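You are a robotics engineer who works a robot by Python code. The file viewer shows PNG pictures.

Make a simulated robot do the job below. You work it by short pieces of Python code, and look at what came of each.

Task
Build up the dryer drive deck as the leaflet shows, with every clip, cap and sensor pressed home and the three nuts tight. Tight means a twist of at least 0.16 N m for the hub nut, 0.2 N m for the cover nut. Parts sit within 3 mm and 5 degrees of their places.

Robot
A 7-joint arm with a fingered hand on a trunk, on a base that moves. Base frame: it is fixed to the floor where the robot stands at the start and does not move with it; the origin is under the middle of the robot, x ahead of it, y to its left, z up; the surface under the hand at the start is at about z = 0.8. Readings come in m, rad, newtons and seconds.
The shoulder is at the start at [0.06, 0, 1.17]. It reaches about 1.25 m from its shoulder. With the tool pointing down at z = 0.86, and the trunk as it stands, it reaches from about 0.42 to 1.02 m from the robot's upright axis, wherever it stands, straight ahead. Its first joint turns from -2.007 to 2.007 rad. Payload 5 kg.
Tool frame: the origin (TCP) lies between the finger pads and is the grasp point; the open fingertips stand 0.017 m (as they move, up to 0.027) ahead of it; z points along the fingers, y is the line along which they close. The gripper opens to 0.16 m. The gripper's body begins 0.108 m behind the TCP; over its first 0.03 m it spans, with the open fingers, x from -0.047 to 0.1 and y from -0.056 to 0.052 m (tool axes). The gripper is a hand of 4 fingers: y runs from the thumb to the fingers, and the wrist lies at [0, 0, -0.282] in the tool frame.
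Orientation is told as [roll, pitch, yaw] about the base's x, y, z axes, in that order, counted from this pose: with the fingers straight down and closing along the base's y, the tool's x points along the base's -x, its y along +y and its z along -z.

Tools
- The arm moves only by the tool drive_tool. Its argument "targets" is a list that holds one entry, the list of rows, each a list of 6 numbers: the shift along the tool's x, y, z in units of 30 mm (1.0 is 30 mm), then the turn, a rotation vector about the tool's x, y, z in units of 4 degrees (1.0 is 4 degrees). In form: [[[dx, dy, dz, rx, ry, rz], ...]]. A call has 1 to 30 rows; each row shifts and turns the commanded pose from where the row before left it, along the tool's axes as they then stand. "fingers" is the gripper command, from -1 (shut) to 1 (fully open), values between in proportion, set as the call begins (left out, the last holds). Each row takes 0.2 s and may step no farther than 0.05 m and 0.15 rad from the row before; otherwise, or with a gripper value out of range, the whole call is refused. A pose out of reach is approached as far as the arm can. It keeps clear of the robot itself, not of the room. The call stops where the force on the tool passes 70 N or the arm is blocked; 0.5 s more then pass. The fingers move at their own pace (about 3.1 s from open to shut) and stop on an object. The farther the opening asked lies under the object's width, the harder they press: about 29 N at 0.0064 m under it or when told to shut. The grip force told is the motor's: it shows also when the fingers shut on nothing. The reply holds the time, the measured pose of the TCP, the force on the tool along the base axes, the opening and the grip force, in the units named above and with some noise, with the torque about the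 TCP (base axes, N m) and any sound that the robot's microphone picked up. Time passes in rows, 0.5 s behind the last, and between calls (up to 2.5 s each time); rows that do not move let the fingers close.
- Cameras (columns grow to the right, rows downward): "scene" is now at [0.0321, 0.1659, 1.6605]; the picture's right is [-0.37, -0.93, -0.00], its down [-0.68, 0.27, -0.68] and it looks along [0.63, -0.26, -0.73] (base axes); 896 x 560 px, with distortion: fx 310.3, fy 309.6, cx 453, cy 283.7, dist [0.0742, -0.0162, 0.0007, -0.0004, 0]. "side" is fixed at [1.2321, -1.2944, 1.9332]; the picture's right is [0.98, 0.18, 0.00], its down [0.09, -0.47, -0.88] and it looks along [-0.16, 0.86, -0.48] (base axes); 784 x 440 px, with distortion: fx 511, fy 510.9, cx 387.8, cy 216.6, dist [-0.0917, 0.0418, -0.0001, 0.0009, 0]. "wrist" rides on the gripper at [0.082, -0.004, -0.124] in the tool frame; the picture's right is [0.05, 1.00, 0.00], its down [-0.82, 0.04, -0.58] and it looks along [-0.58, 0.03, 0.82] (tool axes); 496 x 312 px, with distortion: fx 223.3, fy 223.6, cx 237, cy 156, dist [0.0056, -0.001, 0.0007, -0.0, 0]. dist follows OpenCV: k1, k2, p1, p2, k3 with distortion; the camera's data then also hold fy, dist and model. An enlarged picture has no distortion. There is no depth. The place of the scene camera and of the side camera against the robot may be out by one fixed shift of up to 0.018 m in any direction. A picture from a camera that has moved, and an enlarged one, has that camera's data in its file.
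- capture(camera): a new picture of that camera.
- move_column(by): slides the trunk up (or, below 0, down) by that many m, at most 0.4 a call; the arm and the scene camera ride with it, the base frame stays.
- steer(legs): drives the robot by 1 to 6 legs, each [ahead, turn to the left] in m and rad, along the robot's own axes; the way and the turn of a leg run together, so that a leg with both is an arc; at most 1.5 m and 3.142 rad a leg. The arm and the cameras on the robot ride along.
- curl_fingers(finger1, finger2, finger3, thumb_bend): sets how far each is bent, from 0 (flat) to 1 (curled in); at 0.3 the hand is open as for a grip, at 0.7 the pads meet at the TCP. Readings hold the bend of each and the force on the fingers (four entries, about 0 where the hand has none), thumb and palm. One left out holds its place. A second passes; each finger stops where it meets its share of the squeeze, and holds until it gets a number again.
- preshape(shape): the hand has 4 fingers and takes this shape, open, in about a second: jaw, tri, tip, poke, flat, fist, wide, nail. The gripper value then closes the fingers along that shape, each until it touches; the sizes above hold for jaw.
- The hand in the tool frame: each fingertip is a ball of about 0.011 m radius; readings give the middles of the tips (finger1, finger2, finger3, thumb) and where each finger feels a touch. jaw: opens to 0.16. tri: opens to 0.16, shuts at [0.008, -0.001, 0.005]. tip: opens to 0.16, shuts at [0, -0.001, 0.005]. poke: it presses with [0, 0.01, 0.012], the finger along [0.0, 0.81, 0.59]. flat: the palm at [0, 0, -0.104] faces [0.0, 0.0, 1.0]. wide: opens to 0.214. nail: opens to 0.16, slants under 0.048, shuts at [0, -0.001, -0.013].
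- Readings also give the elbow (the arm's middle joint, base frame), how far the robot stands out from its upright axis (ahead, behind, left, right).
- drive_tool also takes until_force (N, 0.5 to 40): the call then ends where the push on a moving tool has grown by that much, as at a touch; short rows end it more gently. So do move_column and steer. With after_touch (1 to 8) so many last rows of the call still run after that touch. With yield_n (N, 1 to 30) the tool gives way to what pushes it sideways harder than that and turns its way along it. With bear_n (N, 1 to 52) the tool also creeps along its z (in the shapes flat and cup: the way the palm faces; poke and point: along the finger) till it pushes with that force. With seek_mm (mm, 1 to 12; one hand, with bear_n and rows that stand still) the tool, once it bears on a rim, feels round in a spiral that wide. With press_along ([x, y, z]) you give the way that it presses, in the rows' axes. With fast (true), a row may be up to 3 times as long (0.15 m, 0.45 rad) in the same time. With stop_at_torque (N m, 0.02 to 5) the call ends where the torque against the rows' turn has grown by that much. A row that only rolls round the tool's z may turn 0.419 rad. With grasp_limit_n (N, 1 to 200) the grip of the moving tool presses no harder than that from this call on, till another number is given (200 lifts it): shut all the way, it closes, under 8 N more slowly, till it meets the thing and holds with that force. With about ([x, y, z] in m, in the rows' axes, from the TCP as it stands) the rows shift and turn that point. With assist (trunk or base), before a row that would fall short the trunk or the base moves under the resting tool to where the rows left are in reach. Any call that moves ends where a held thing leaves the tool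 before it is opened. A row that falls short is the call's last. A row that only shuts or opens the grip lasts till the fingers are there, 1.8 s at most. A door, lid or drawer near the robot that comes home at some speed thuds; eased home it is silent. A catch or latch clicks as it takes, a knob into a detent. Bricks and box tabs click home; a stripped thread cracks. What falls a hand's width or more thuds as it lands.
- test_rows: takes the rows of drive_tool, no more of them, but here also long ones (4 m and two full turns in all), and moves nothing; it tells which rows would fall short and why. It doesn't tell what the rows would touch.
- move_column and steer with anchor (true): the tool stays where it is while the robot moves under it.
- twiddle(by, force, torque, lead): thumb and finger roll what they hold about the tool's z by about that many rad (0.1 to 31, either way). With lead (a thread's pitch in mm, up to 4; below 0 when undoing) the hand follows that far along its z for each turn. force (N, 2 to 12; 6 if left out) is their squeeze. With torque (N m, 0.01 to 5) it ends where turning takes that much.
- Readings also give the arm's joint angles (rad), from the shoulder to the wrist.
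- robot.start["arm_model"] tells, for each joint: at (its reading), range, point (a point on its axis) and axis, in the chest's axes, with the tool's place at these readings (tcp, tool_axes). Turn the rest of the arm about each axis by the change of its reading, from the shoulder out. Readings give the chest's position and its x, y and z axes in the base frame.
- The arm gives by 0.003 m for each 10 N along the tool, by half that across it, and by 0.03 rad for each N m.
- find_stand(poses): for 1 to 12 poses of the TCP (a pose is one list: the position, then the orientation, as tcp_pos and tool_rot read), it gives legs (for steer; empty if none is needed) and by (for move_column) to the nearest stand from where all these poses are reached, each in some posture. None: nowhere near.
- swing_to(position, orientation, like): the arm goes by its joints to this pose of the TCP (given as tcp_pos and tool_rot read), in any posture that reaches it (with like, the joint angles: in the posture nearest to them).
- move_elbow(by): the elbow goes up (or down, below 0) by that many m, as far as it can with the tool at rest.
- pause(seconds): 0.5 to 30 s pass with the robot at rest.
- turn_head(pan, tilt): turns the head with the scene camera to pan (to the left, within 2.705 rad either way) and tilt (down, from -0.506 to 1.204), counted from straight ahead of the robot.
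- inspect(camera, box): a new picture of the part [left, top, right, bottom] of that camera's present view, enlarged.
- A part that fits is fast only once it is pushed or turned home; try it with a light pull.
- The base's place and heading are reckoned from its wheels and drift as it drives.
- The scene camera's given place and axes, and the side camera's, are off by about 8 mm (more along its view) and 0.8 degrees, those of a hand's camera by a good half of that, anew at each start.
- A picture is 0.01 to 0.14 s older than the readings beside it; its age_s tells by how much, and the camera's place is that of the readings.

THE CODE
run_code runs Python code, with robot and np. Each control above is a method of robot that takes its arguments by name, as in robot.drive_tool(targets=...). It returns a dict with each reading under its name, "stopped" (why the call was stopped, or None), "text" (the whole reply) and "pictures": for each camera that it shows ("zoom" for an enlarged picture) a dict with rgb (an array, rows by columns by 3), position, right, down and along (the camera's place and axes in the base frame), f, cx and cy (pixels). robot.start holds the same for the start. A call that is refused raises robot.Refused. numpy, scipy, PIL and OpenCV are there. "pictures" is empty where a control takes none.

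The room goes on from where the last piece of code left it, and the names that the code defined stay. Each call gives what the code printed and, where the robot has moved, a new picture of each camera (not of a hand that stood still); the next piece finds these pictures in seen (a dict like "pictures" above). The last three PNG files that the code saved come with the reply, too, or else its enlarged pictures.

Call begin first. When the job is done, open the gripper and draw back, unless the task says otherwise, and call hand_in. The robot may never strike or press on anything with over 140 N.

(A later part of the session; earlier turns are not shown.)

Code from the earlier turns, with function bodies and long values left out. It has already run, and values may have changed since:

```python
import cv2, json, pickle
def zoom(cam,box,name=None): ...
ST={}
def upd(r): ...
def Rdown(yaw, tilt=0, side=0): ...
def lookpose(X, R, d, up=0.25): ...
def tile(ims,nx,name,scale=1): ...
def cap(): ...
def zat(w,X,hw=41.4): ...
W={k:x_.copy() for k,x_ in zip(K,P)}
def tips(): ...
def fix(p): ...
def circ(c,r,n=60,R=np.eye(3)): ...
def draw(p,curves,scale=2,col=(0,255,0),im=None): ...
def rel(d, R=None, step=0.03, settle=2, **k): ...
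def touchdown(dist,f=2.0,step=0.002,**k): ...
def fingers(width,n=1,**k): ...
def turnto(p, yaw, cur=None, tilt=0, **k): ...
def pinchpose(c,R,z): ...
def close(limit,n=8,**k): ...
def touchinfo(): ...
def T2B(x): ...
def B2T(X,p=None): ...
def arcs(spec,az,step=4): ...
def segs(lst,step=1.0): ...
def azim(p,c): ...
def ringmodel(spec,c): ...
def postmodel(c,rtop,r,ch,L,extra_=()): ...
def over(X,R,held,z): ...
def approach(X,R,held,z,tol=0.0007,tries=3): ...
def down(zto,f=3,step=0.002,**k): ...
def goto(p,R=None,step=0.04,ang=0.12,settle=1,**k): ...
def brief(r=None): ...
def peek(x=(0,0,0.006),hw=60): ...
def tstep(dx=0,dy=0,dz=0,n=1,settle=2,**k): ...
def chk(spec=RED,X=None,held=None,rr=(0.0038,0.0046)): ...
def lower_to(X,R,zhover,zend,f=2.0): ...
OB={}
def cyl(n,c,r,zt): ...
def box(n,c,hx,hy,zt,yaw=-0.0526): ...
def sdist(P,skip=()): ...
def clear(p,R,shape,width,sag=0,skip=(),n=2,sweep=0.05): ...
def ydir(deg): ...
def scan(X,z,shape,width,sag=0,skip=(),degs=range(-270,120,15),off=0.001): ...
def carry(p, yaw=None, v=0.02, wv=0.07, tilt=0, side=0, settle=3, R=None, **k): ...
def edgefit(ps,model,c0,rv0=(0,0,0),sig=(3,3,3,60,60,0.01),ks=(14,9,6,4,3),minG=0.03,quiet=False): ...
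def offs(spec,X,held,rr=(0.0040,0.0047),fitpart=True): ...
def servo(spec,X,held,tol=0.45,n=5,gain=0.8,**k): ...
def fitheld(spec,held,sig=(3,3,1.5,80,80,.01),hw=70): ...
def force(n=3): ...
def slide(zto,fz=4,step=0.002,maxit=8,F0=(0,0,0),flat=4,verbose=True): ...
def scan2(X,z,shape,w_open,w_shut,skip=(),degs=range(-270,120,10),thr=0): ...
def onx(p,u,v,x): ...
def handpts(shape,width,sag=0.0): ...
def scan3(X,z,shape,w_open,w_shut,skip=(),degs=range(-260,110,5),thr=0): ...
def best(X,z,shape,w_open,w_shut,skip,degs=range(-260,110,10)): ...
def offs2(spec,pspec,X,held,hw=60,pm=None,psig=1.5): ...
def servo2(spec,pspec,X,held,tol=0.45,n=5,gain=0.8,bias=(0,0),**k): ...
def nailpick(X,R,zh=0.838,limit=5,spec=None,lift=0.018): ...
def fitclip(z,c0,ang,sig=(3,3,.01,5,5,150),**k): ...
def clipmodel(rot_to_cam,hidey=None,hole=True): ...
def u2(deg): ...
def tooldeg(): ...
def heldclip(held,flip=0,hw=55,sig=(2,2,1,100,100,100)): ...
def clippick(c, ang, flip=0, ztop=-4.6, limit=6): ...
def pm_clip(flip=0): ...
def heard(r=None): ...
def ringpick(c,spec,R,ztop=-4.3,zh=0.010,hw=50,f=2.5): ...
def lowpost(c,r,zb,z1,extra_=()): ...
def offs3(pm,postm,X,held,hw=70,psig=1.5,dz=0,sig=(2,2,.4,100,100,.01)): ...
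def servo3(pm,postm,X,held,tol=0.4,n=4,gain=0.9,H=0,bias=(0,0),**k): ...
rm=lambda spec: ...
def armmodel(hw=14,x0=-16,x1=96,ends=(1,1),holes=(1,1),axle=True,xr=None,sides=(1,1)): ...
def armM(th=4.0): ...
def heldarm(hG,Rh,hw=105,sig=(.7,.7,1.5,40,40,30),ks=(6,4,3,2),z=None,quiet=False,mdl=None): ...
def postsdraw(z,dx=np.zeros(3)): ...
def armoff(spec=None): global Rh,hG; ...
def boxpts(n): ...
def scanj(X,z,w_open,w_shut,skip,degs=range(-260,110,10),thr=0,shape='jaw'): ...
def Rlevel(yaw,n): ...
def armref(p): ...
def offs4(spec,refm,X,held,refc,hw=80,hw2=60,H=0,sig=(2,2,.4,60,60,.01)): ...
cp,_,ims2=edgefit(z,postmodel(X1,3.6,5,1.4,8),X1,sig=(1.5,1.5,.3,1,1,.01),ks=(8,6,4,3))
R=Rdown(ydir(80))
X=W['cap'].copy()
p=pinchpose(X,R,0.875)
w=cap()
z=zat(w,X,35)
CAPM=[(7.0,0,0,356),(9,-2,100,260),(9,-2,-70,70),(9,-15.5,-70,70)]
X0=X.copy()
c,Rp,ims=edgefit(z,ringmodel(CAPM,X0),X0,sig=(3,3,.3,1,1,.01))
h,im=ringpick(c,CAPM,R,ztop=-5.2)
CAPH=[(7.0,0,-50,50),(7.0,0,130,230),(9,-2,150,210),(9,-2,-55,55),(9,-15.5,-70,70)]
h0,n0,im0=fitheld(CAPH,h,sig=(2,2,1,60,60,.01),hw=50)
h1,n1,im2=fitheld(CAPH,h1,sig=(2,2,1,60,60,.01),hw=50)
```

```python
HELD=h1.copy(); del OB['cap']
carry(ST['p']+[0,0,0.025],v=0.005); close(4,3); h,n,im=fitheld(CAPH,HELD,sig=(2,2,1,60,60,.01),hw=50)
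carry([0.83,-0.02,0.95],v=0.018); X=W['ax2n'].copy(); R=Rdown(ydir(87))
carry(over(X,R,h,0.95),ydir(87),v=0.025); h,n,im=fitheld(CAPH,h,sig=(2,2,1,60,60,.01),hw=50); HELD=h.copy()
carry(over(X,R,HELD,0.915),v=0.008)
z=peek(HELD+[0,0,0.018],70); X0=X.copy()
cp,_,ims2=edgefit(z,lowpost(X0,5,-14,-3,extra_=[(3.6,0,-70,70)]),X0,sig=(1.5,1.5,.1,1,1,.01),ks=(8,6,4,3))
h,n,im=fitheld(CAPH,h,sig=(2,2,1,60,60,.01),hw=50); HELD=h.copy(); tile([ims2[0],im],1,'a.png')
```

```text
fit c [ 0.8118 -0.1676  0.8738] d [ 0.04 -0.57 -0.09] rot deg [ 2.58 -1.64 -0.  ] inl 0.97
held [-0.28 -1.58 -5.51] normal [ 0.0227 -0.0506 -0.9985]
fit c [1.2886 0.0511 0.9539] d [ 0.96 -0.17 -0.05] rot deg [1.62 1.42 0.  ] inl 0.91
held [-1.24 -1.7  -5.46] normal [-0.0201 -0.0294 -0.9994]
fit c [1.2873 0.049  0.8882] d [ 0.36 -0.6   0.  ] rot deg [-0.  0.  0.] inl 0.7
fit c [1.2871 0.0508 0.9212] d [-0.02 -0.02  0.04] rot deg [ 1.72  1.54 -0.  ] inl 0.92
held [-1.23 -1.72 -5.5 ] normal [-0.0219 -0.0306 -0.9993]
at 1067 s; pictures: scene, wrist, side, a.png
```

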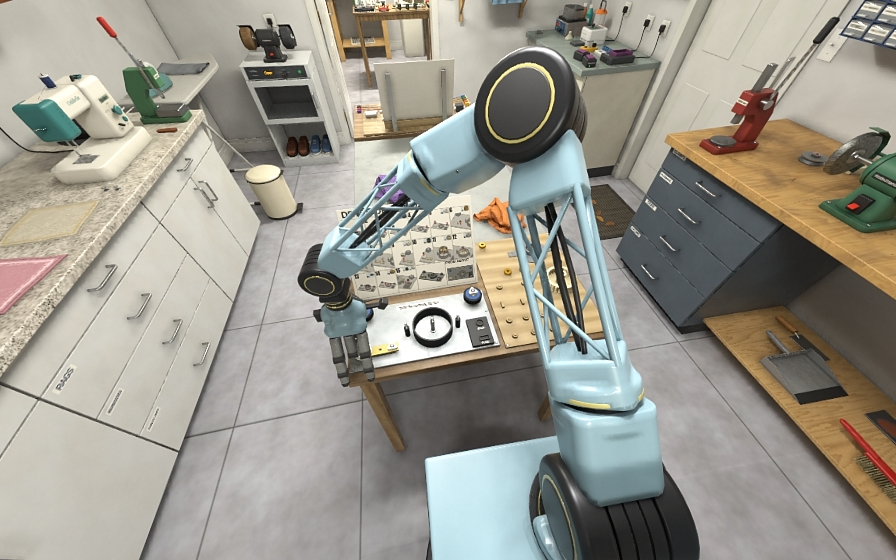

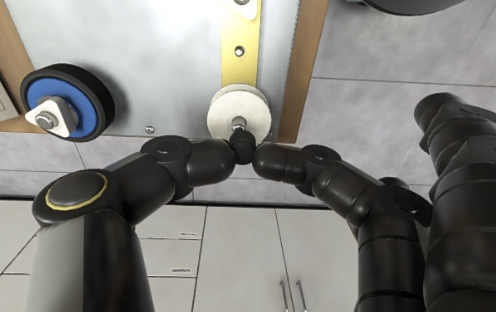

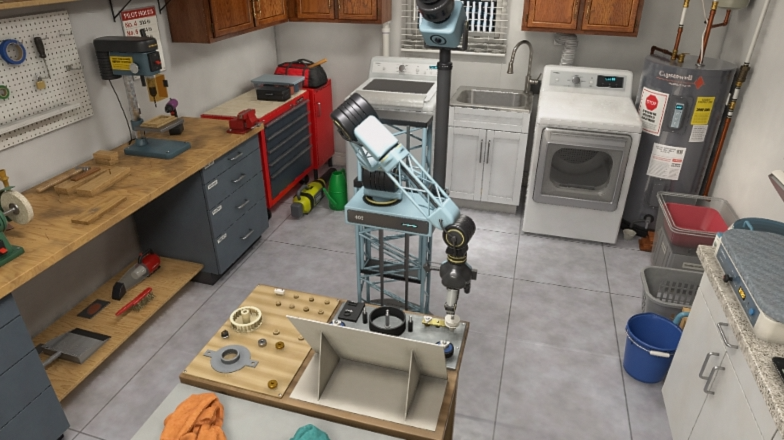

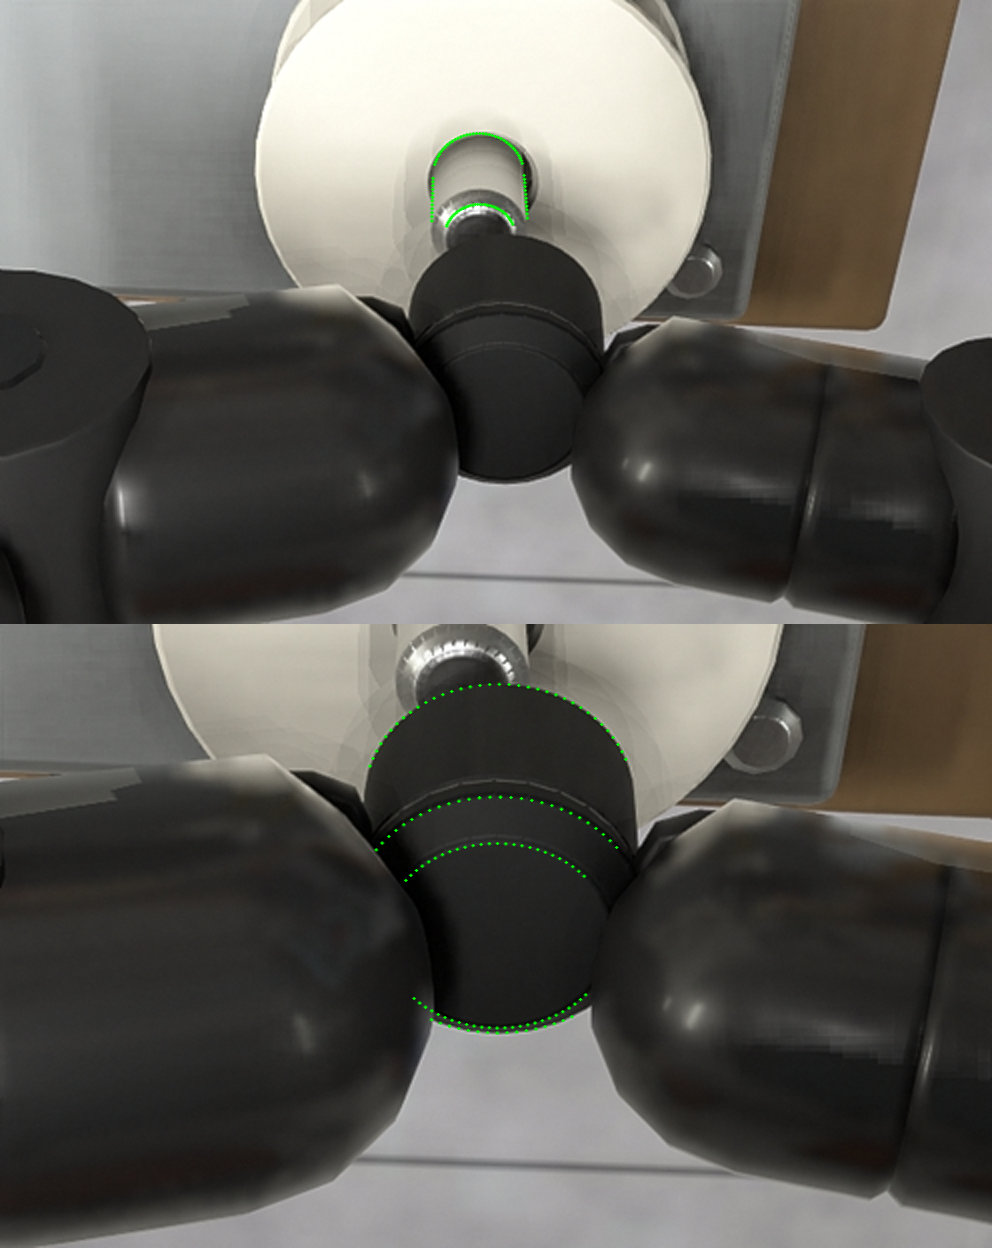

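```python
X=cp.copy()
CAPH=[(7.0,0,-50,50),(7.0,0,140,220),(9,-2,150,210),(9,-2,-55,55),(9,-15.5,-85,85)]
h,n,im=fitheld(CAPH,np.array([-0.0005,-0.0017,-0.0048]),sig=(.7,2,1.5,60,60,.01),hw=45); HELD=h.copy()
HB=h-n*0.016
approach(X,R,HB,0.903)
AXB=lowpost(X,5,-14,-10)
for i in range(3):
    dB,im,im2=offs4(CAPH,AXB,X,HELD,X-[0,0,0.005],hw=45,hw2=45,H=16,sig=(.7,2,1,40,40,.01))
    if np.hypot(*dB[:2])<0.45: break
    if i<2: rel([dB[0]*0.9e-3,dB[1]*0.9e-3,0],settle=3)
tile([im,im2],1,'a.png')
```

```text
fit c [1.2865 0.0508 0.9217] d [ 0.16 -0.09  1.18] rot deg [ 1.84 -0.15 -0.  ] inl 0.96
held [-0.65 -1.78 -5.98] normal [ 0.0076 -0.0343 -0.9994]
approach err mm [ 0.2 -0.2  1.5]
  off base [-0.09 -0.45 -5.79] part [-0.6 -1.8 -6. ] up [-0.015 -0.036] ref [ 0.2 -0.6] z 0.9045
  off base [-0.11 -0.41 -5.79] part [-0.6 -1.8 -6. ] up [-0.014 -0.036] ref [ 0.2 -0.5] z 0.9045
at 1070 s; pictures: scene, wrist, side, a.png
```

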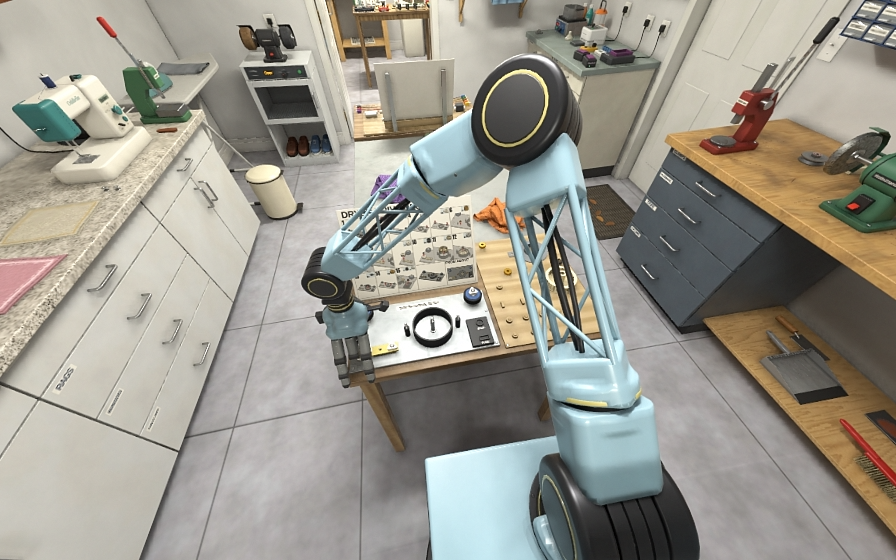

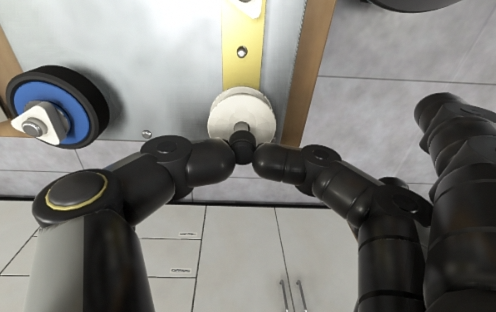

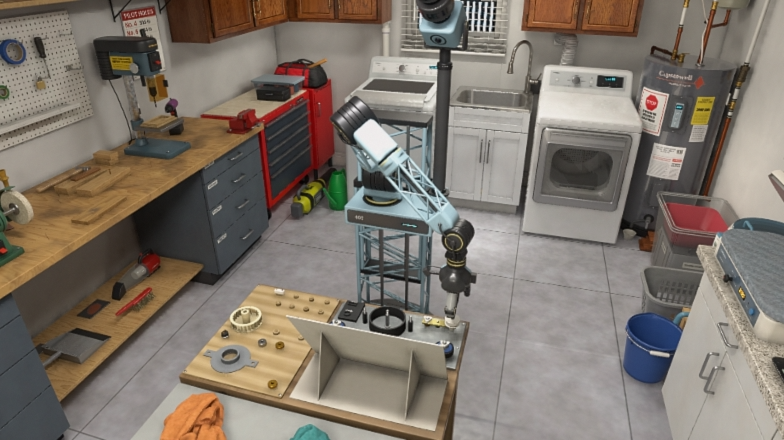

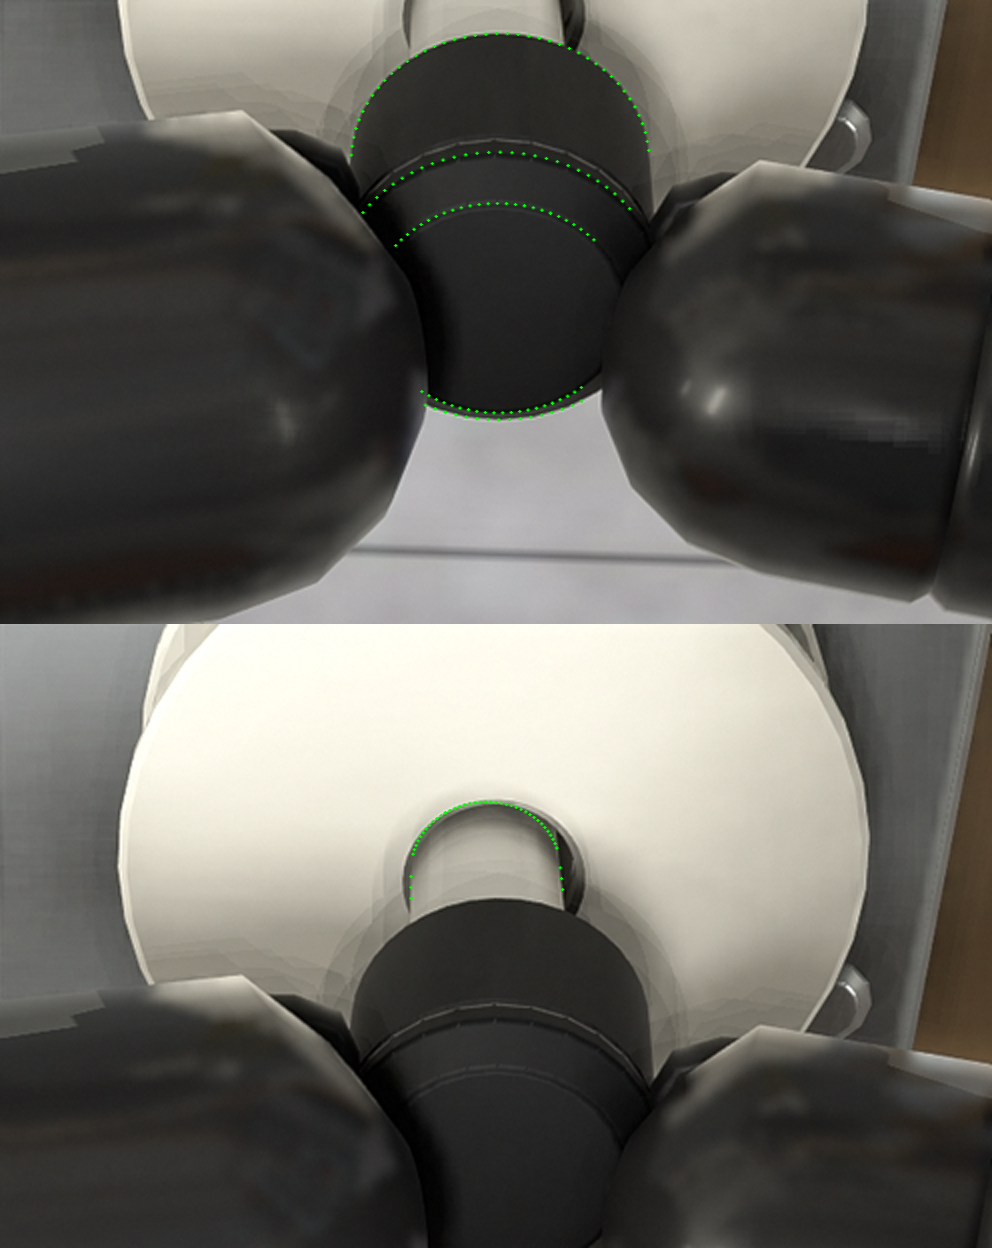

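```python
rel([0,-0.0005,-0.002],settle=2)
r=down(0.890,2.5,step=0.001); print(heard(),force())
h,n,im=fitheld(CAPH,HELD,sig=(.7,2,1.5,60,60,.01),hw=60); tile([im],1,'a.png')
```

```text
t 1073.4 p [1.2854 0.0483 0.8891] rot [ 0.003 -0.006 -0.055] F [0.1 0.3 0.7] T [ 0.   -0.02  0.01] w 0.009 g 4.1 stop 
[] [ 0.8  0.  -0.3]
fit c [1.2863 0.047  0.8954] d [0.24 0.12 0.1 ] rot deg [2.18 1.03 0.  ] inl 0.78
held [-0.89 -1.66 -6.08] normal [-0.0257 -0.0335 -0.9991]
at 1074 s; pictures: scene, wrist, side, a.png
```

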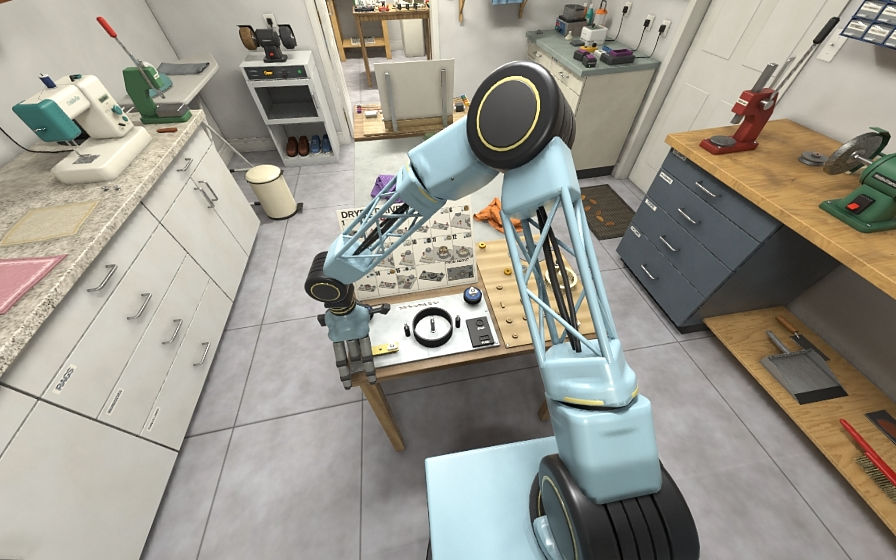

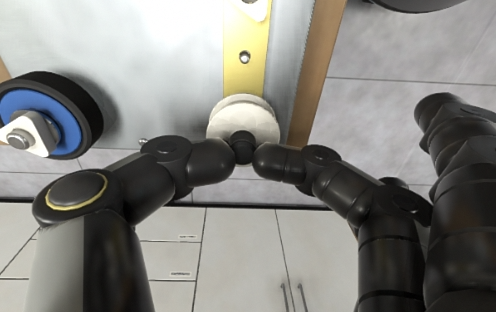

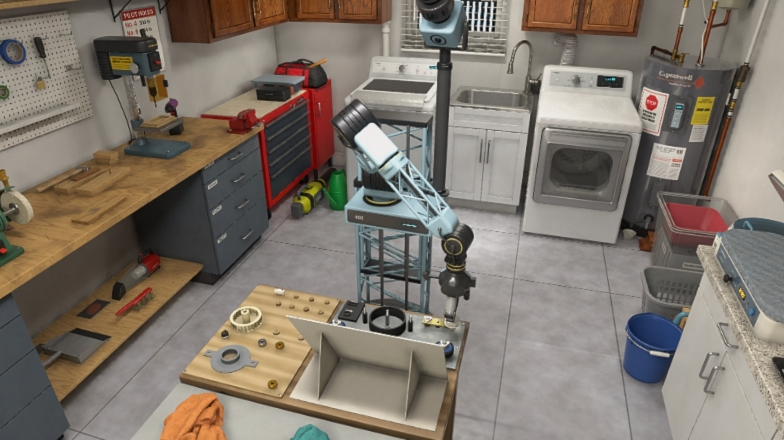

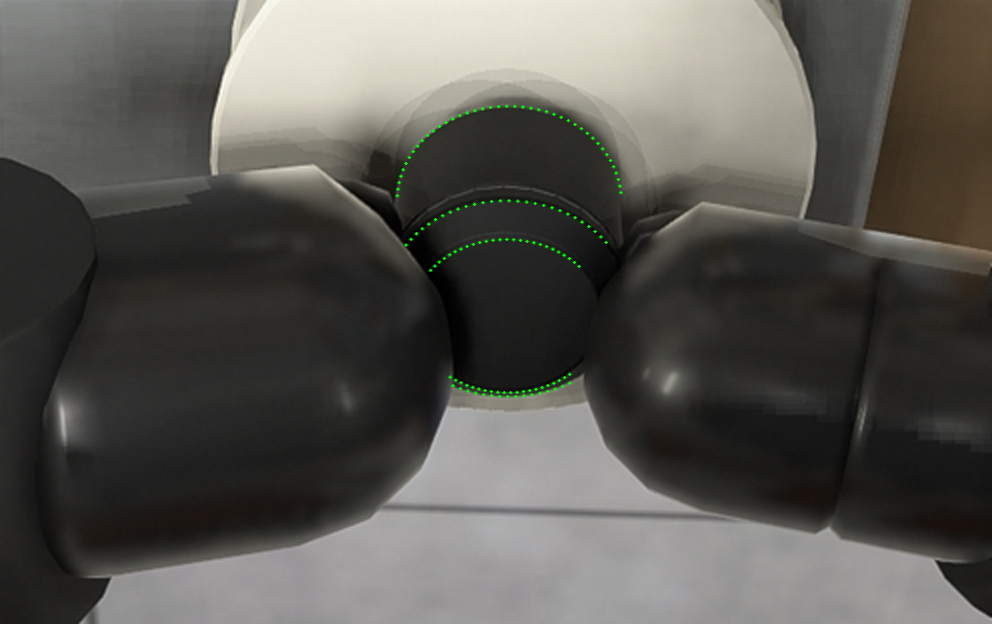

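```python
rel([0.0005,0.0010,0],settle=2)
r=down(0.880,5,step=0.001); hs=heard(); print(force())
if not hs:
    r=down(0.879,8,step=0.001); hs=heard(); print(force())
print(hs); tips(); touchinfo()
h,n,im=fitheld(CAPH,HELD,sig=(.7,2,1.5,60,60,.01),hw=60); tile([im],1,'a.png')
```

```text
t 1077.0 p [1.2873 0.0503 0.8851] rot [ 0.003 -0.006 -0.055] F [-0.7  0.3  1.7] T [-0.03  0.02  0.  ] w 0.0084 g 3.2 stop stopped in row 8: the force on the tool changed by as much as was asked; the commanded pos
[-0.2 -0.2  1.8]
t 1079.3 p [1.2871 0.0503 0.8854] rot [ 0.001 -0.006 -0.055] F [-1.1  0.8  3.3] T [0.   0.02 0.03] w 0.0091 g 4.2 stop stopped in row 6: the force on the tool changed by as much as was asked; the commanded pos
   SOUND ['heard: snap']
[-0.4 -0.1  3.4]
['heard: snap']
nail w 0.0091 bend [0.19, 0.73, 0.18, 0.58] tips [[0.03, 0.1044, -0.0015], [0.0004, 0.014, -0.011], [-0.0301, 0.1051, -0.0006], [0.0, -0.0189, -0.0147]] ff [0.0, 4.7, 0.1, 0.0, 5.1, 0.1]
['touch: [-, [-0.0018, 0.006, -0.0027], -, [-0.0006, -0.0102, -0.0048]]']
fit c [1.2881 0.0485 0.8918] d [ 0.43 -0.09  0.24] rot deg [-0.37  1.21  0.  ] inl 0.83
held [-1.09 -1.85 -6.22] normal [-0.0266  0.0091 -0.9996]
at 1080 s; pictures: scene, wrist, side, a.png
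```

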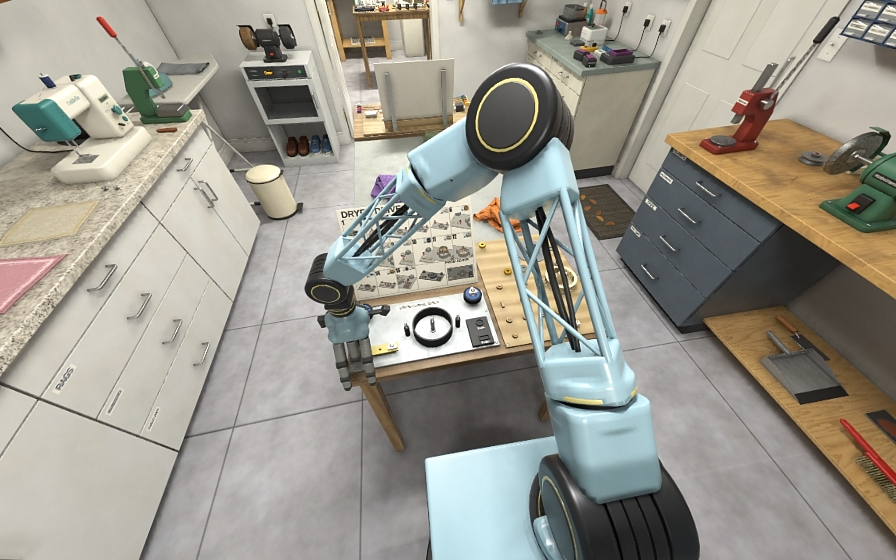

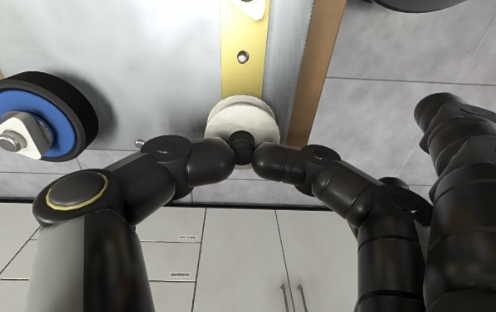

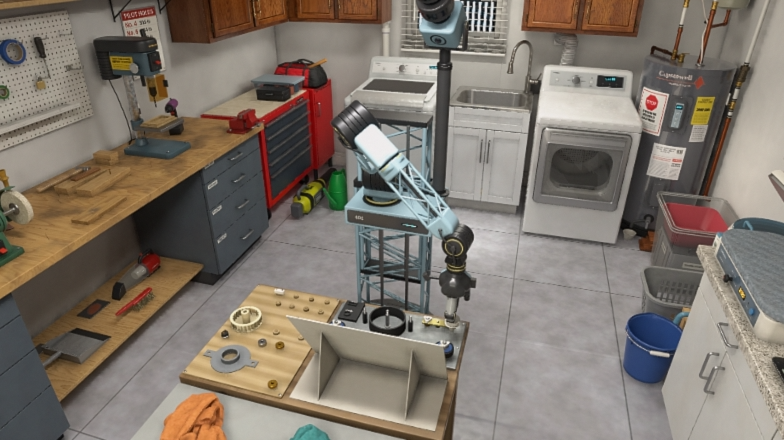

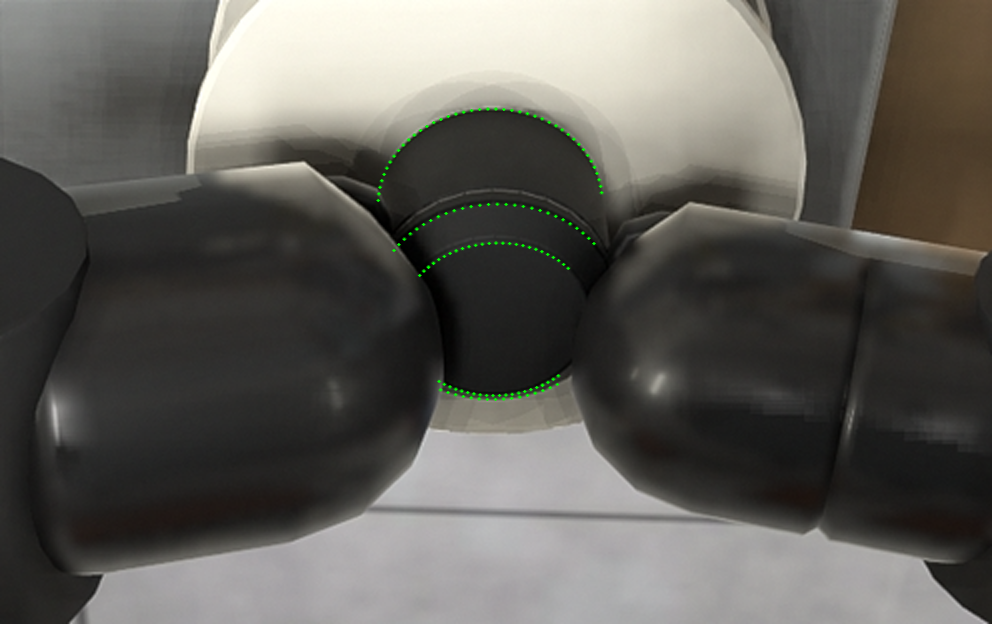

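```python
def armpose(w=None):
    w=w or cap(); z=zat(w,np.array([1.243,0.049,0.85]),60)
    L=[segs([((18,14,0),(52,14,0)),((18,-14,0),(52,-14,0))],0.7)]
    P=np.vstack([a for a,b in L]);T=np.vstack([b for a,b in L])
    c0=np.array([1.2059,0.0512,0.8503])
    c,Rp,ims=edgefit(z,(P,T),c0,rv0=(0,0,-0.04),sig=(.01,2,.3,1,1,40),ks=(10,6,4,3),quiet=True)
    cp,_,ims2=edgefit(z,arcs([(1.9,0,0,356)],0,8),W['pin'],sig=(1.5,1.5,.01,1,1,.01),ks=(8,6,4,3),quiet=True)
    bias=cp-W['pin']; ax=c+Rp@[0.082,0,0]-bias
    print('bearing',round(np.degrees(np.arctan2(Rp[1,0],Rp[0,0])),2),'bias',np.round(bias[:2]*1e3,1),'axle y - pad y',round((ax[1]-W['pad'][1])*1e3,2),'hole y',round((c[1]-bias[1]-W['piv'][1])*1e3,2))
    return (ax[1]-W['pad'][1]),draw(z,[circ(cp,0.0019)],im=ims[0],col=(0,255,255))
rel([0,0,0.0008],settle=2)
for i in range(4):
    e,im=armpose()
    if abs(e)<0.0005: break
    rel([0,-np.clip(e,-0.002,0.002),0],settle=3)
print(force()); tile([im],1,'a.png')
```

```text
bearing -1.6 bias [-0.7 -0.3] axle y - pad y 1.78 hole y -0.18
bearing -2.2 bias [-0.5 -0.5] axle y - pad y 0.7 hole y -0.4
bearing -2.28 bias [-0.3  0.4] axle y - pad y 0.78 hole y -0.22
bearing -2.89 bias [-0.9 -0.2] axle y - pad y -0.18 hole y -0.31
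[0.4 1.2 1. ]
at 1084 s; pictures: scene, wrist, side, a.png
```

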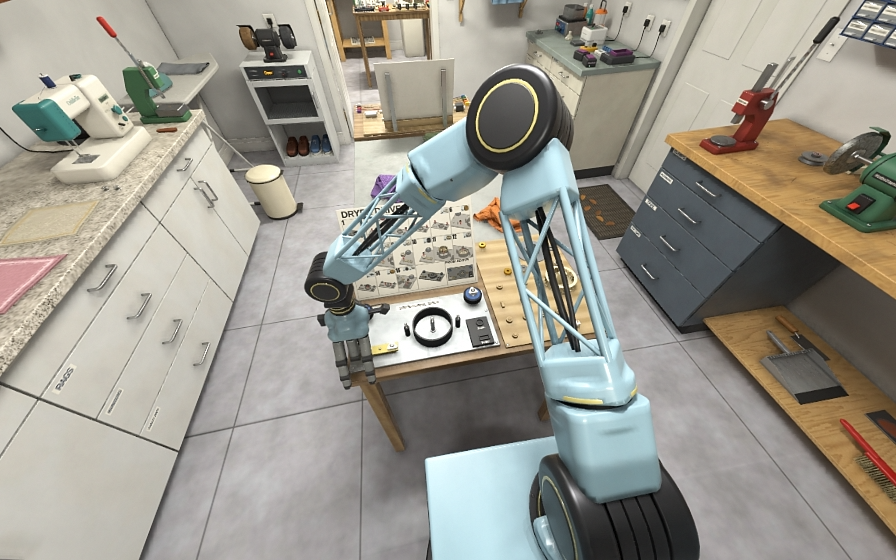

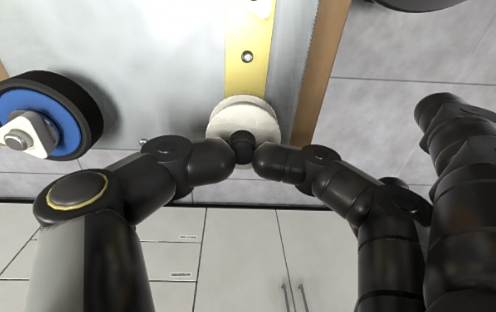

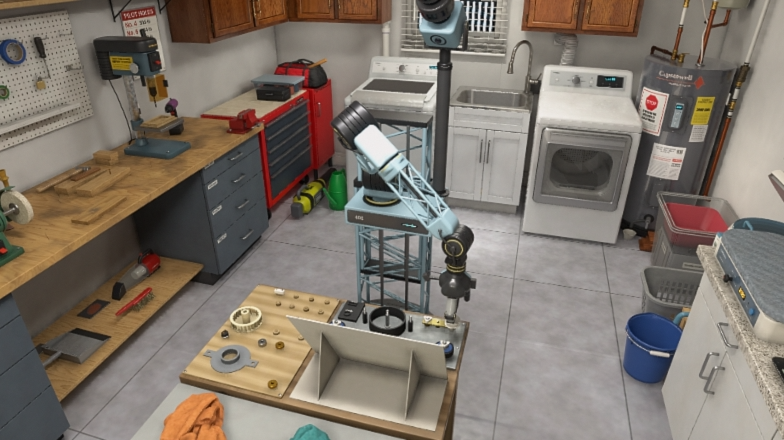

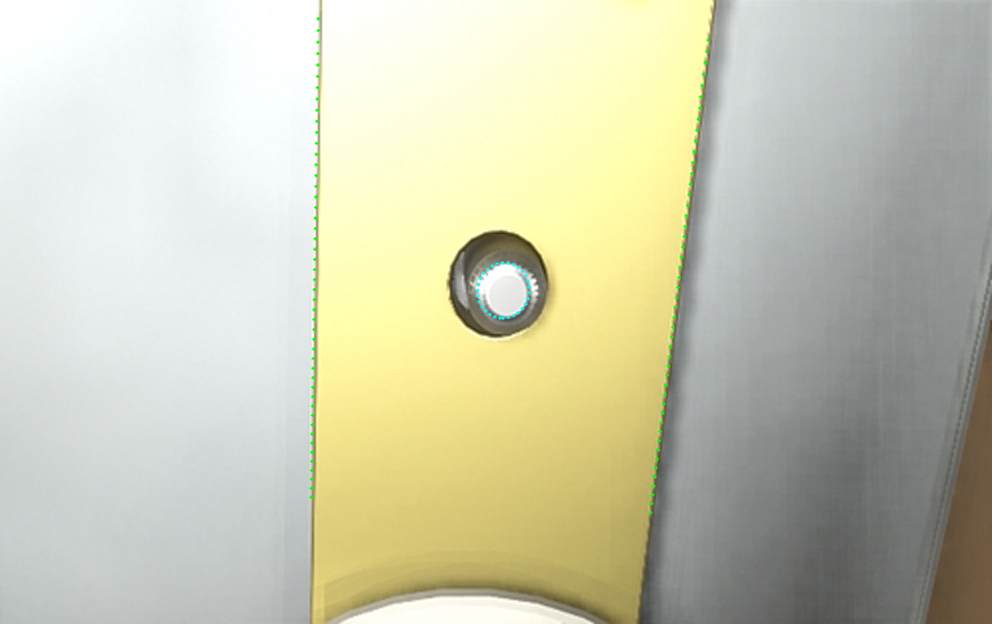

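```python
fingers(0.024,6); rel([0,0,0.025],step=0.006,settle=3)
w=cap(); e,im=armpose(w)
Xc=np.array([W['pad'][0],W['pad'][1],0.8912]); z=zat(w,Xc,50)
c,Rp,ims=edgefit(z,ringmodel(CAPM,Xc),Xc,sig=(1.5,1.5,1,30,30,.01))
cyl('ax2',W['pad'],0.009,0.892)
tile([im,ims[0]],1,'a.png')
rel([0,0,0.06])
print(OB['wheel'],OB['wheelHub'],OB['ring'],OB['shaft'],OB['studR'],OB['studRb'])
```

```text
bearing -3.13 bias [-0.   0.4] axle y - pad y -0.34 hole y -0.11
fit c [1.2888 0.0471 0.8915] d [0.9  0.1  0.34] rot deg [ 0.64 -0.17 -0.  ] inl 0.91
('c', array([ 0.6119, -0.075 ]), 0.052, 0.862) ('c', array([ 0.6119, -0.075 ]), 0.013, 0.877) ('r', array([1.0787, 0.0128]), (0.056, 0.06), 0.872) ('c', array([1.0787, 0.0128]), 0.006, 0.9) ('c', array([1.001 , 0.0169]), 0.004, 0.894) ('c', array([1.001 , 0.0169]), 0.008, 0.873)
at 1089 s; pictures: scene, wrist, side, a.png
```

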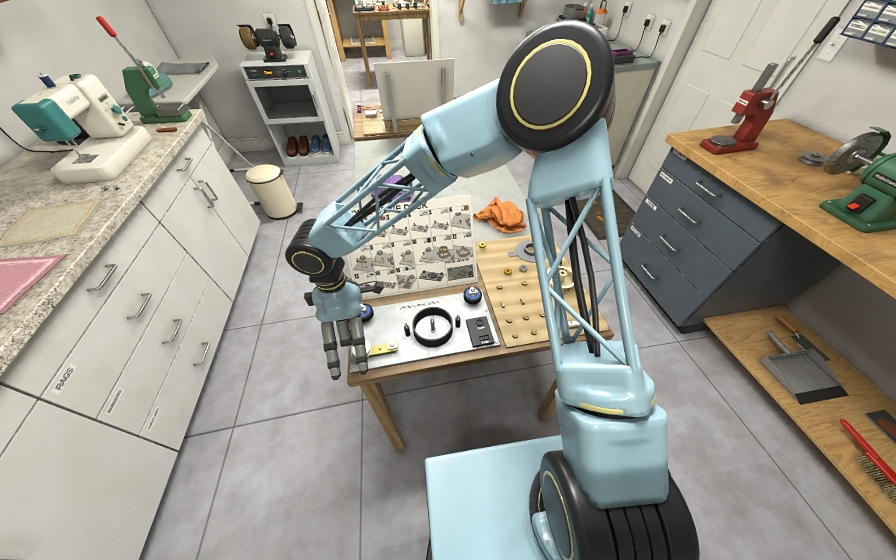

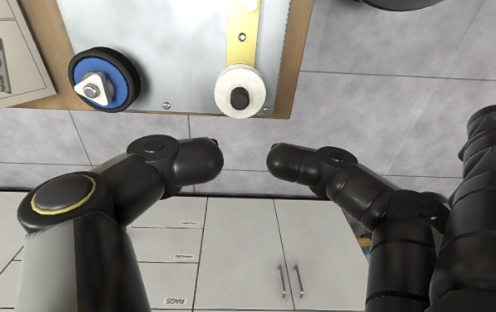

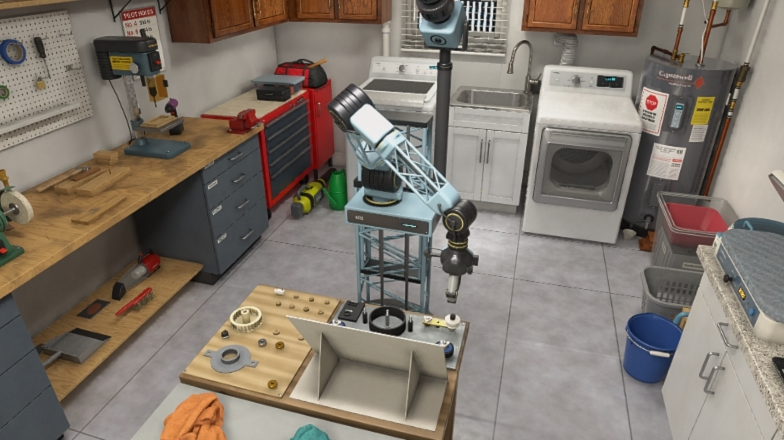

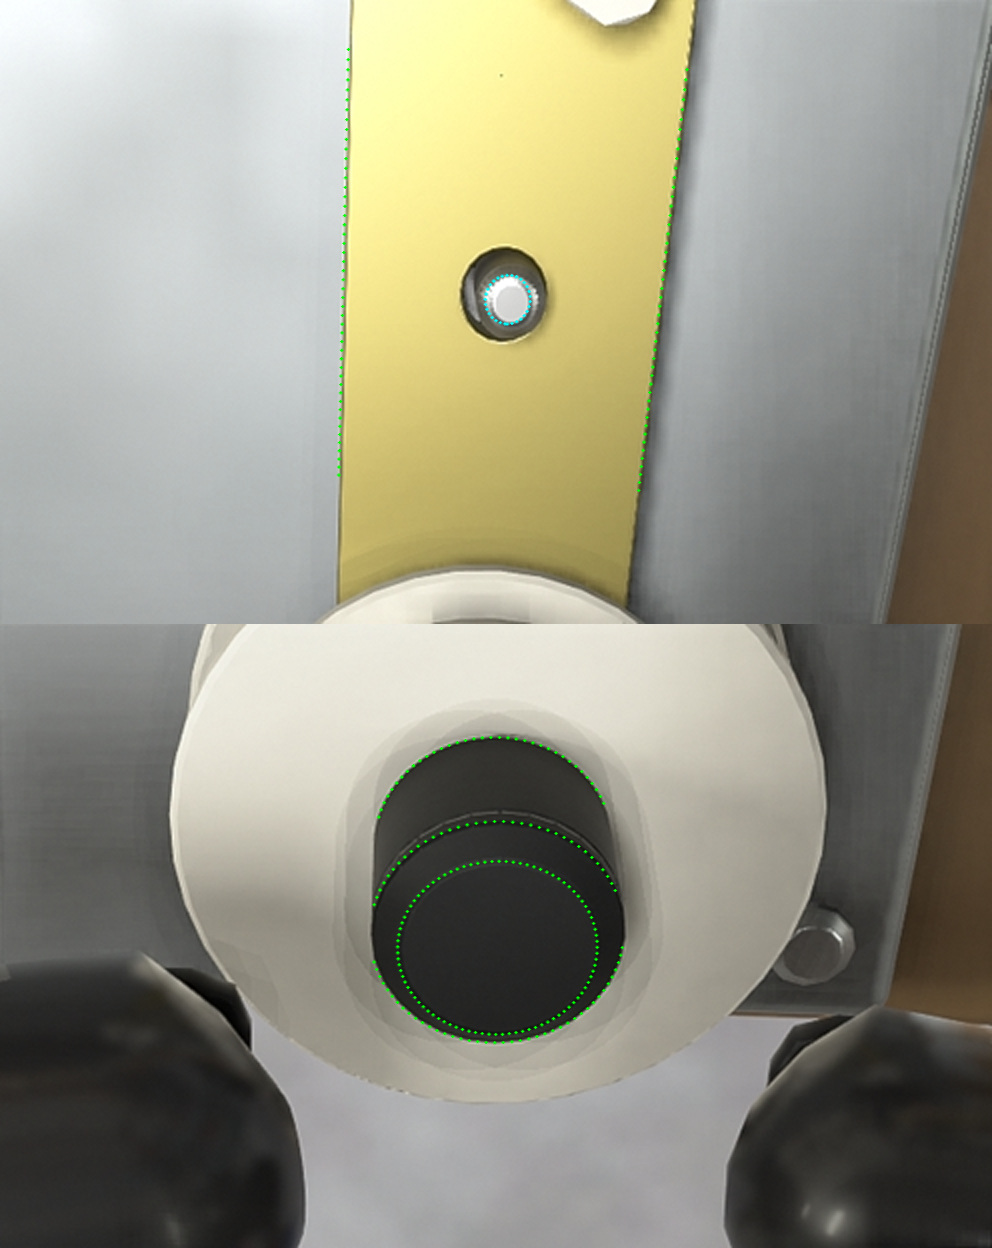

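```python
turnto([1.08,0.06,0.99],ydir(-3))
Rl=Rdown(ydir(-3),np.radians(25)); pl=lookpose(W['shaft']-[0,0,0.025],Rl,0.21,0.25); print(pl,clear(pl,Rl,'nail',0.024,0,(),3,0))
goto(pl,Rl,settle=3); w=cap(); z=zat(w,W['shaft']-[0,0,0.03],60)
up=lambda z,s=2: np.ascontiguousarray(cv2.resize(z['rgb'],None,fx=s,fy=s,interpolation=cv2.INTER_CUBIC)[::-1,::-1])
z2=zat(w,W['studL']-[0,0,0.015],45)
tile([up(z),up(z2)],1,'a.png')
```

```text
[1.08   0.0369 0.943 ] [(51.0, 'shaft', 0), (67.2, 'studR', 1), (67.8, 'piv', 3)]
at 1094 s; pictures: scene, wrist, side, a.png
```

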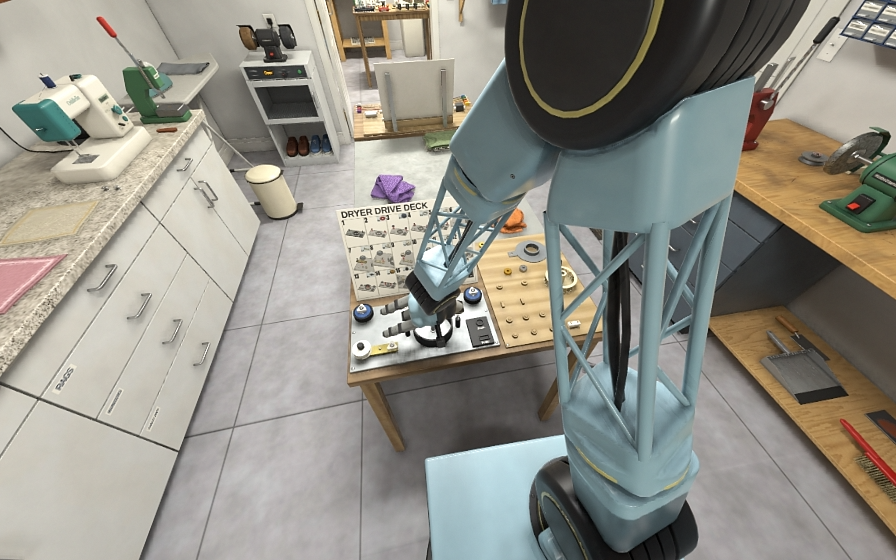

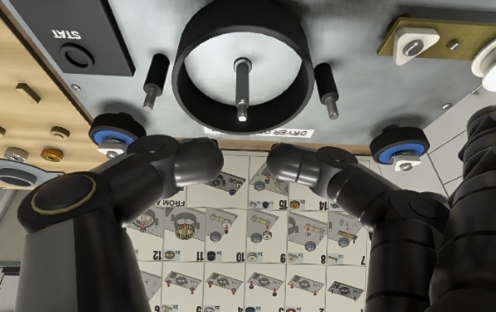

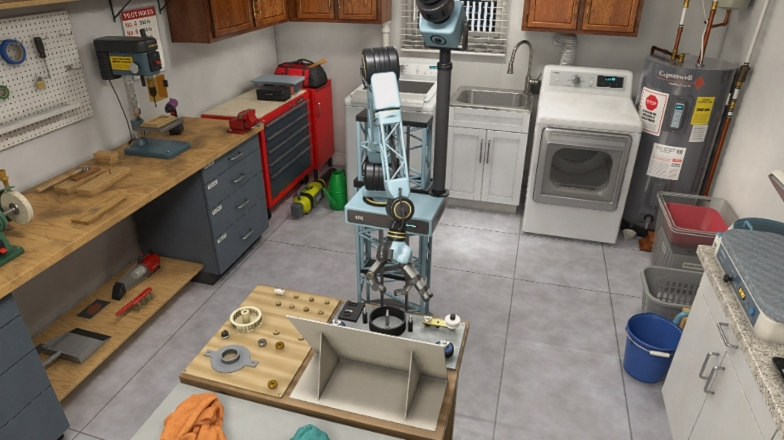

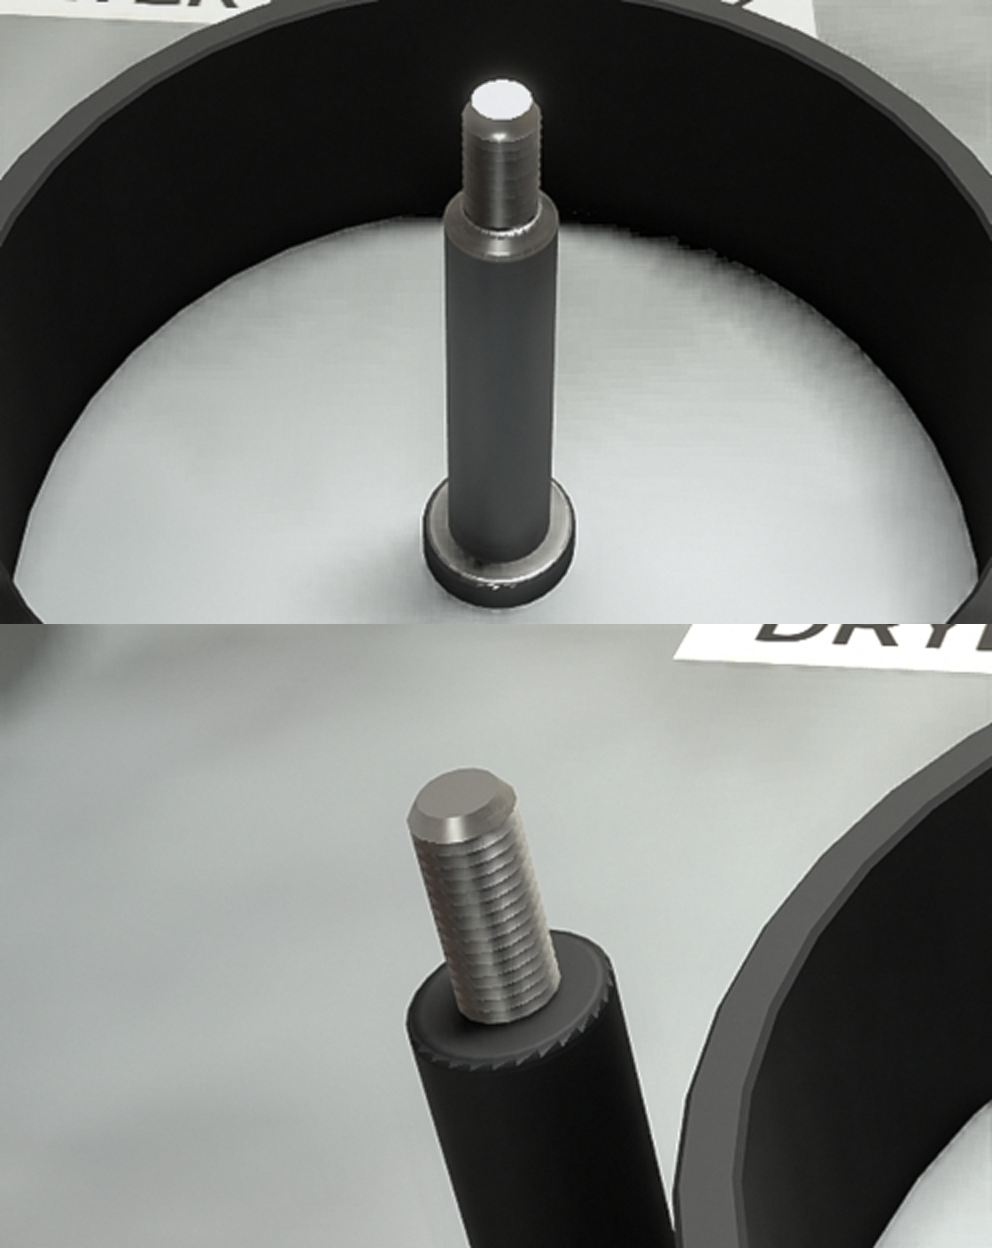

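```python
goto(pl+[0,0,0.04],Rl); goto([1.05,0.06,0.99],Rdown(ydir(-3)))
upd(robot.preshape(shape='tip')); fingers(0.042,8,grasp_limit_n=15)
print('wheel tip'); scan3(W['wheel'],0.872,'tip',0.042,0.024,skip=('wheelHub',),thr=0,degs=range(-260,110,15))
R=Rdown(ydir(-3)); X=W['wheel'].copy()
goto(pinchpose(X,R,0.98),R); goto(pinchpose(X,R,0.93),R,settle=3)
a1=zoom('scene',[425,235,478,264]); a2=zoom('scene',[350,265,420,300]); a3=zoom('scene',[410,258,478,292])
w=cap(); z=zat(w,X-[0,0,0.015],100)
tile([a1,a2],1,'a.png'); tile([a3,up(z)],1,'b.png')
```

```text
wheel tip
[]
at 1106 s; pictures: scene, wrist, side, a.png, b.png
```

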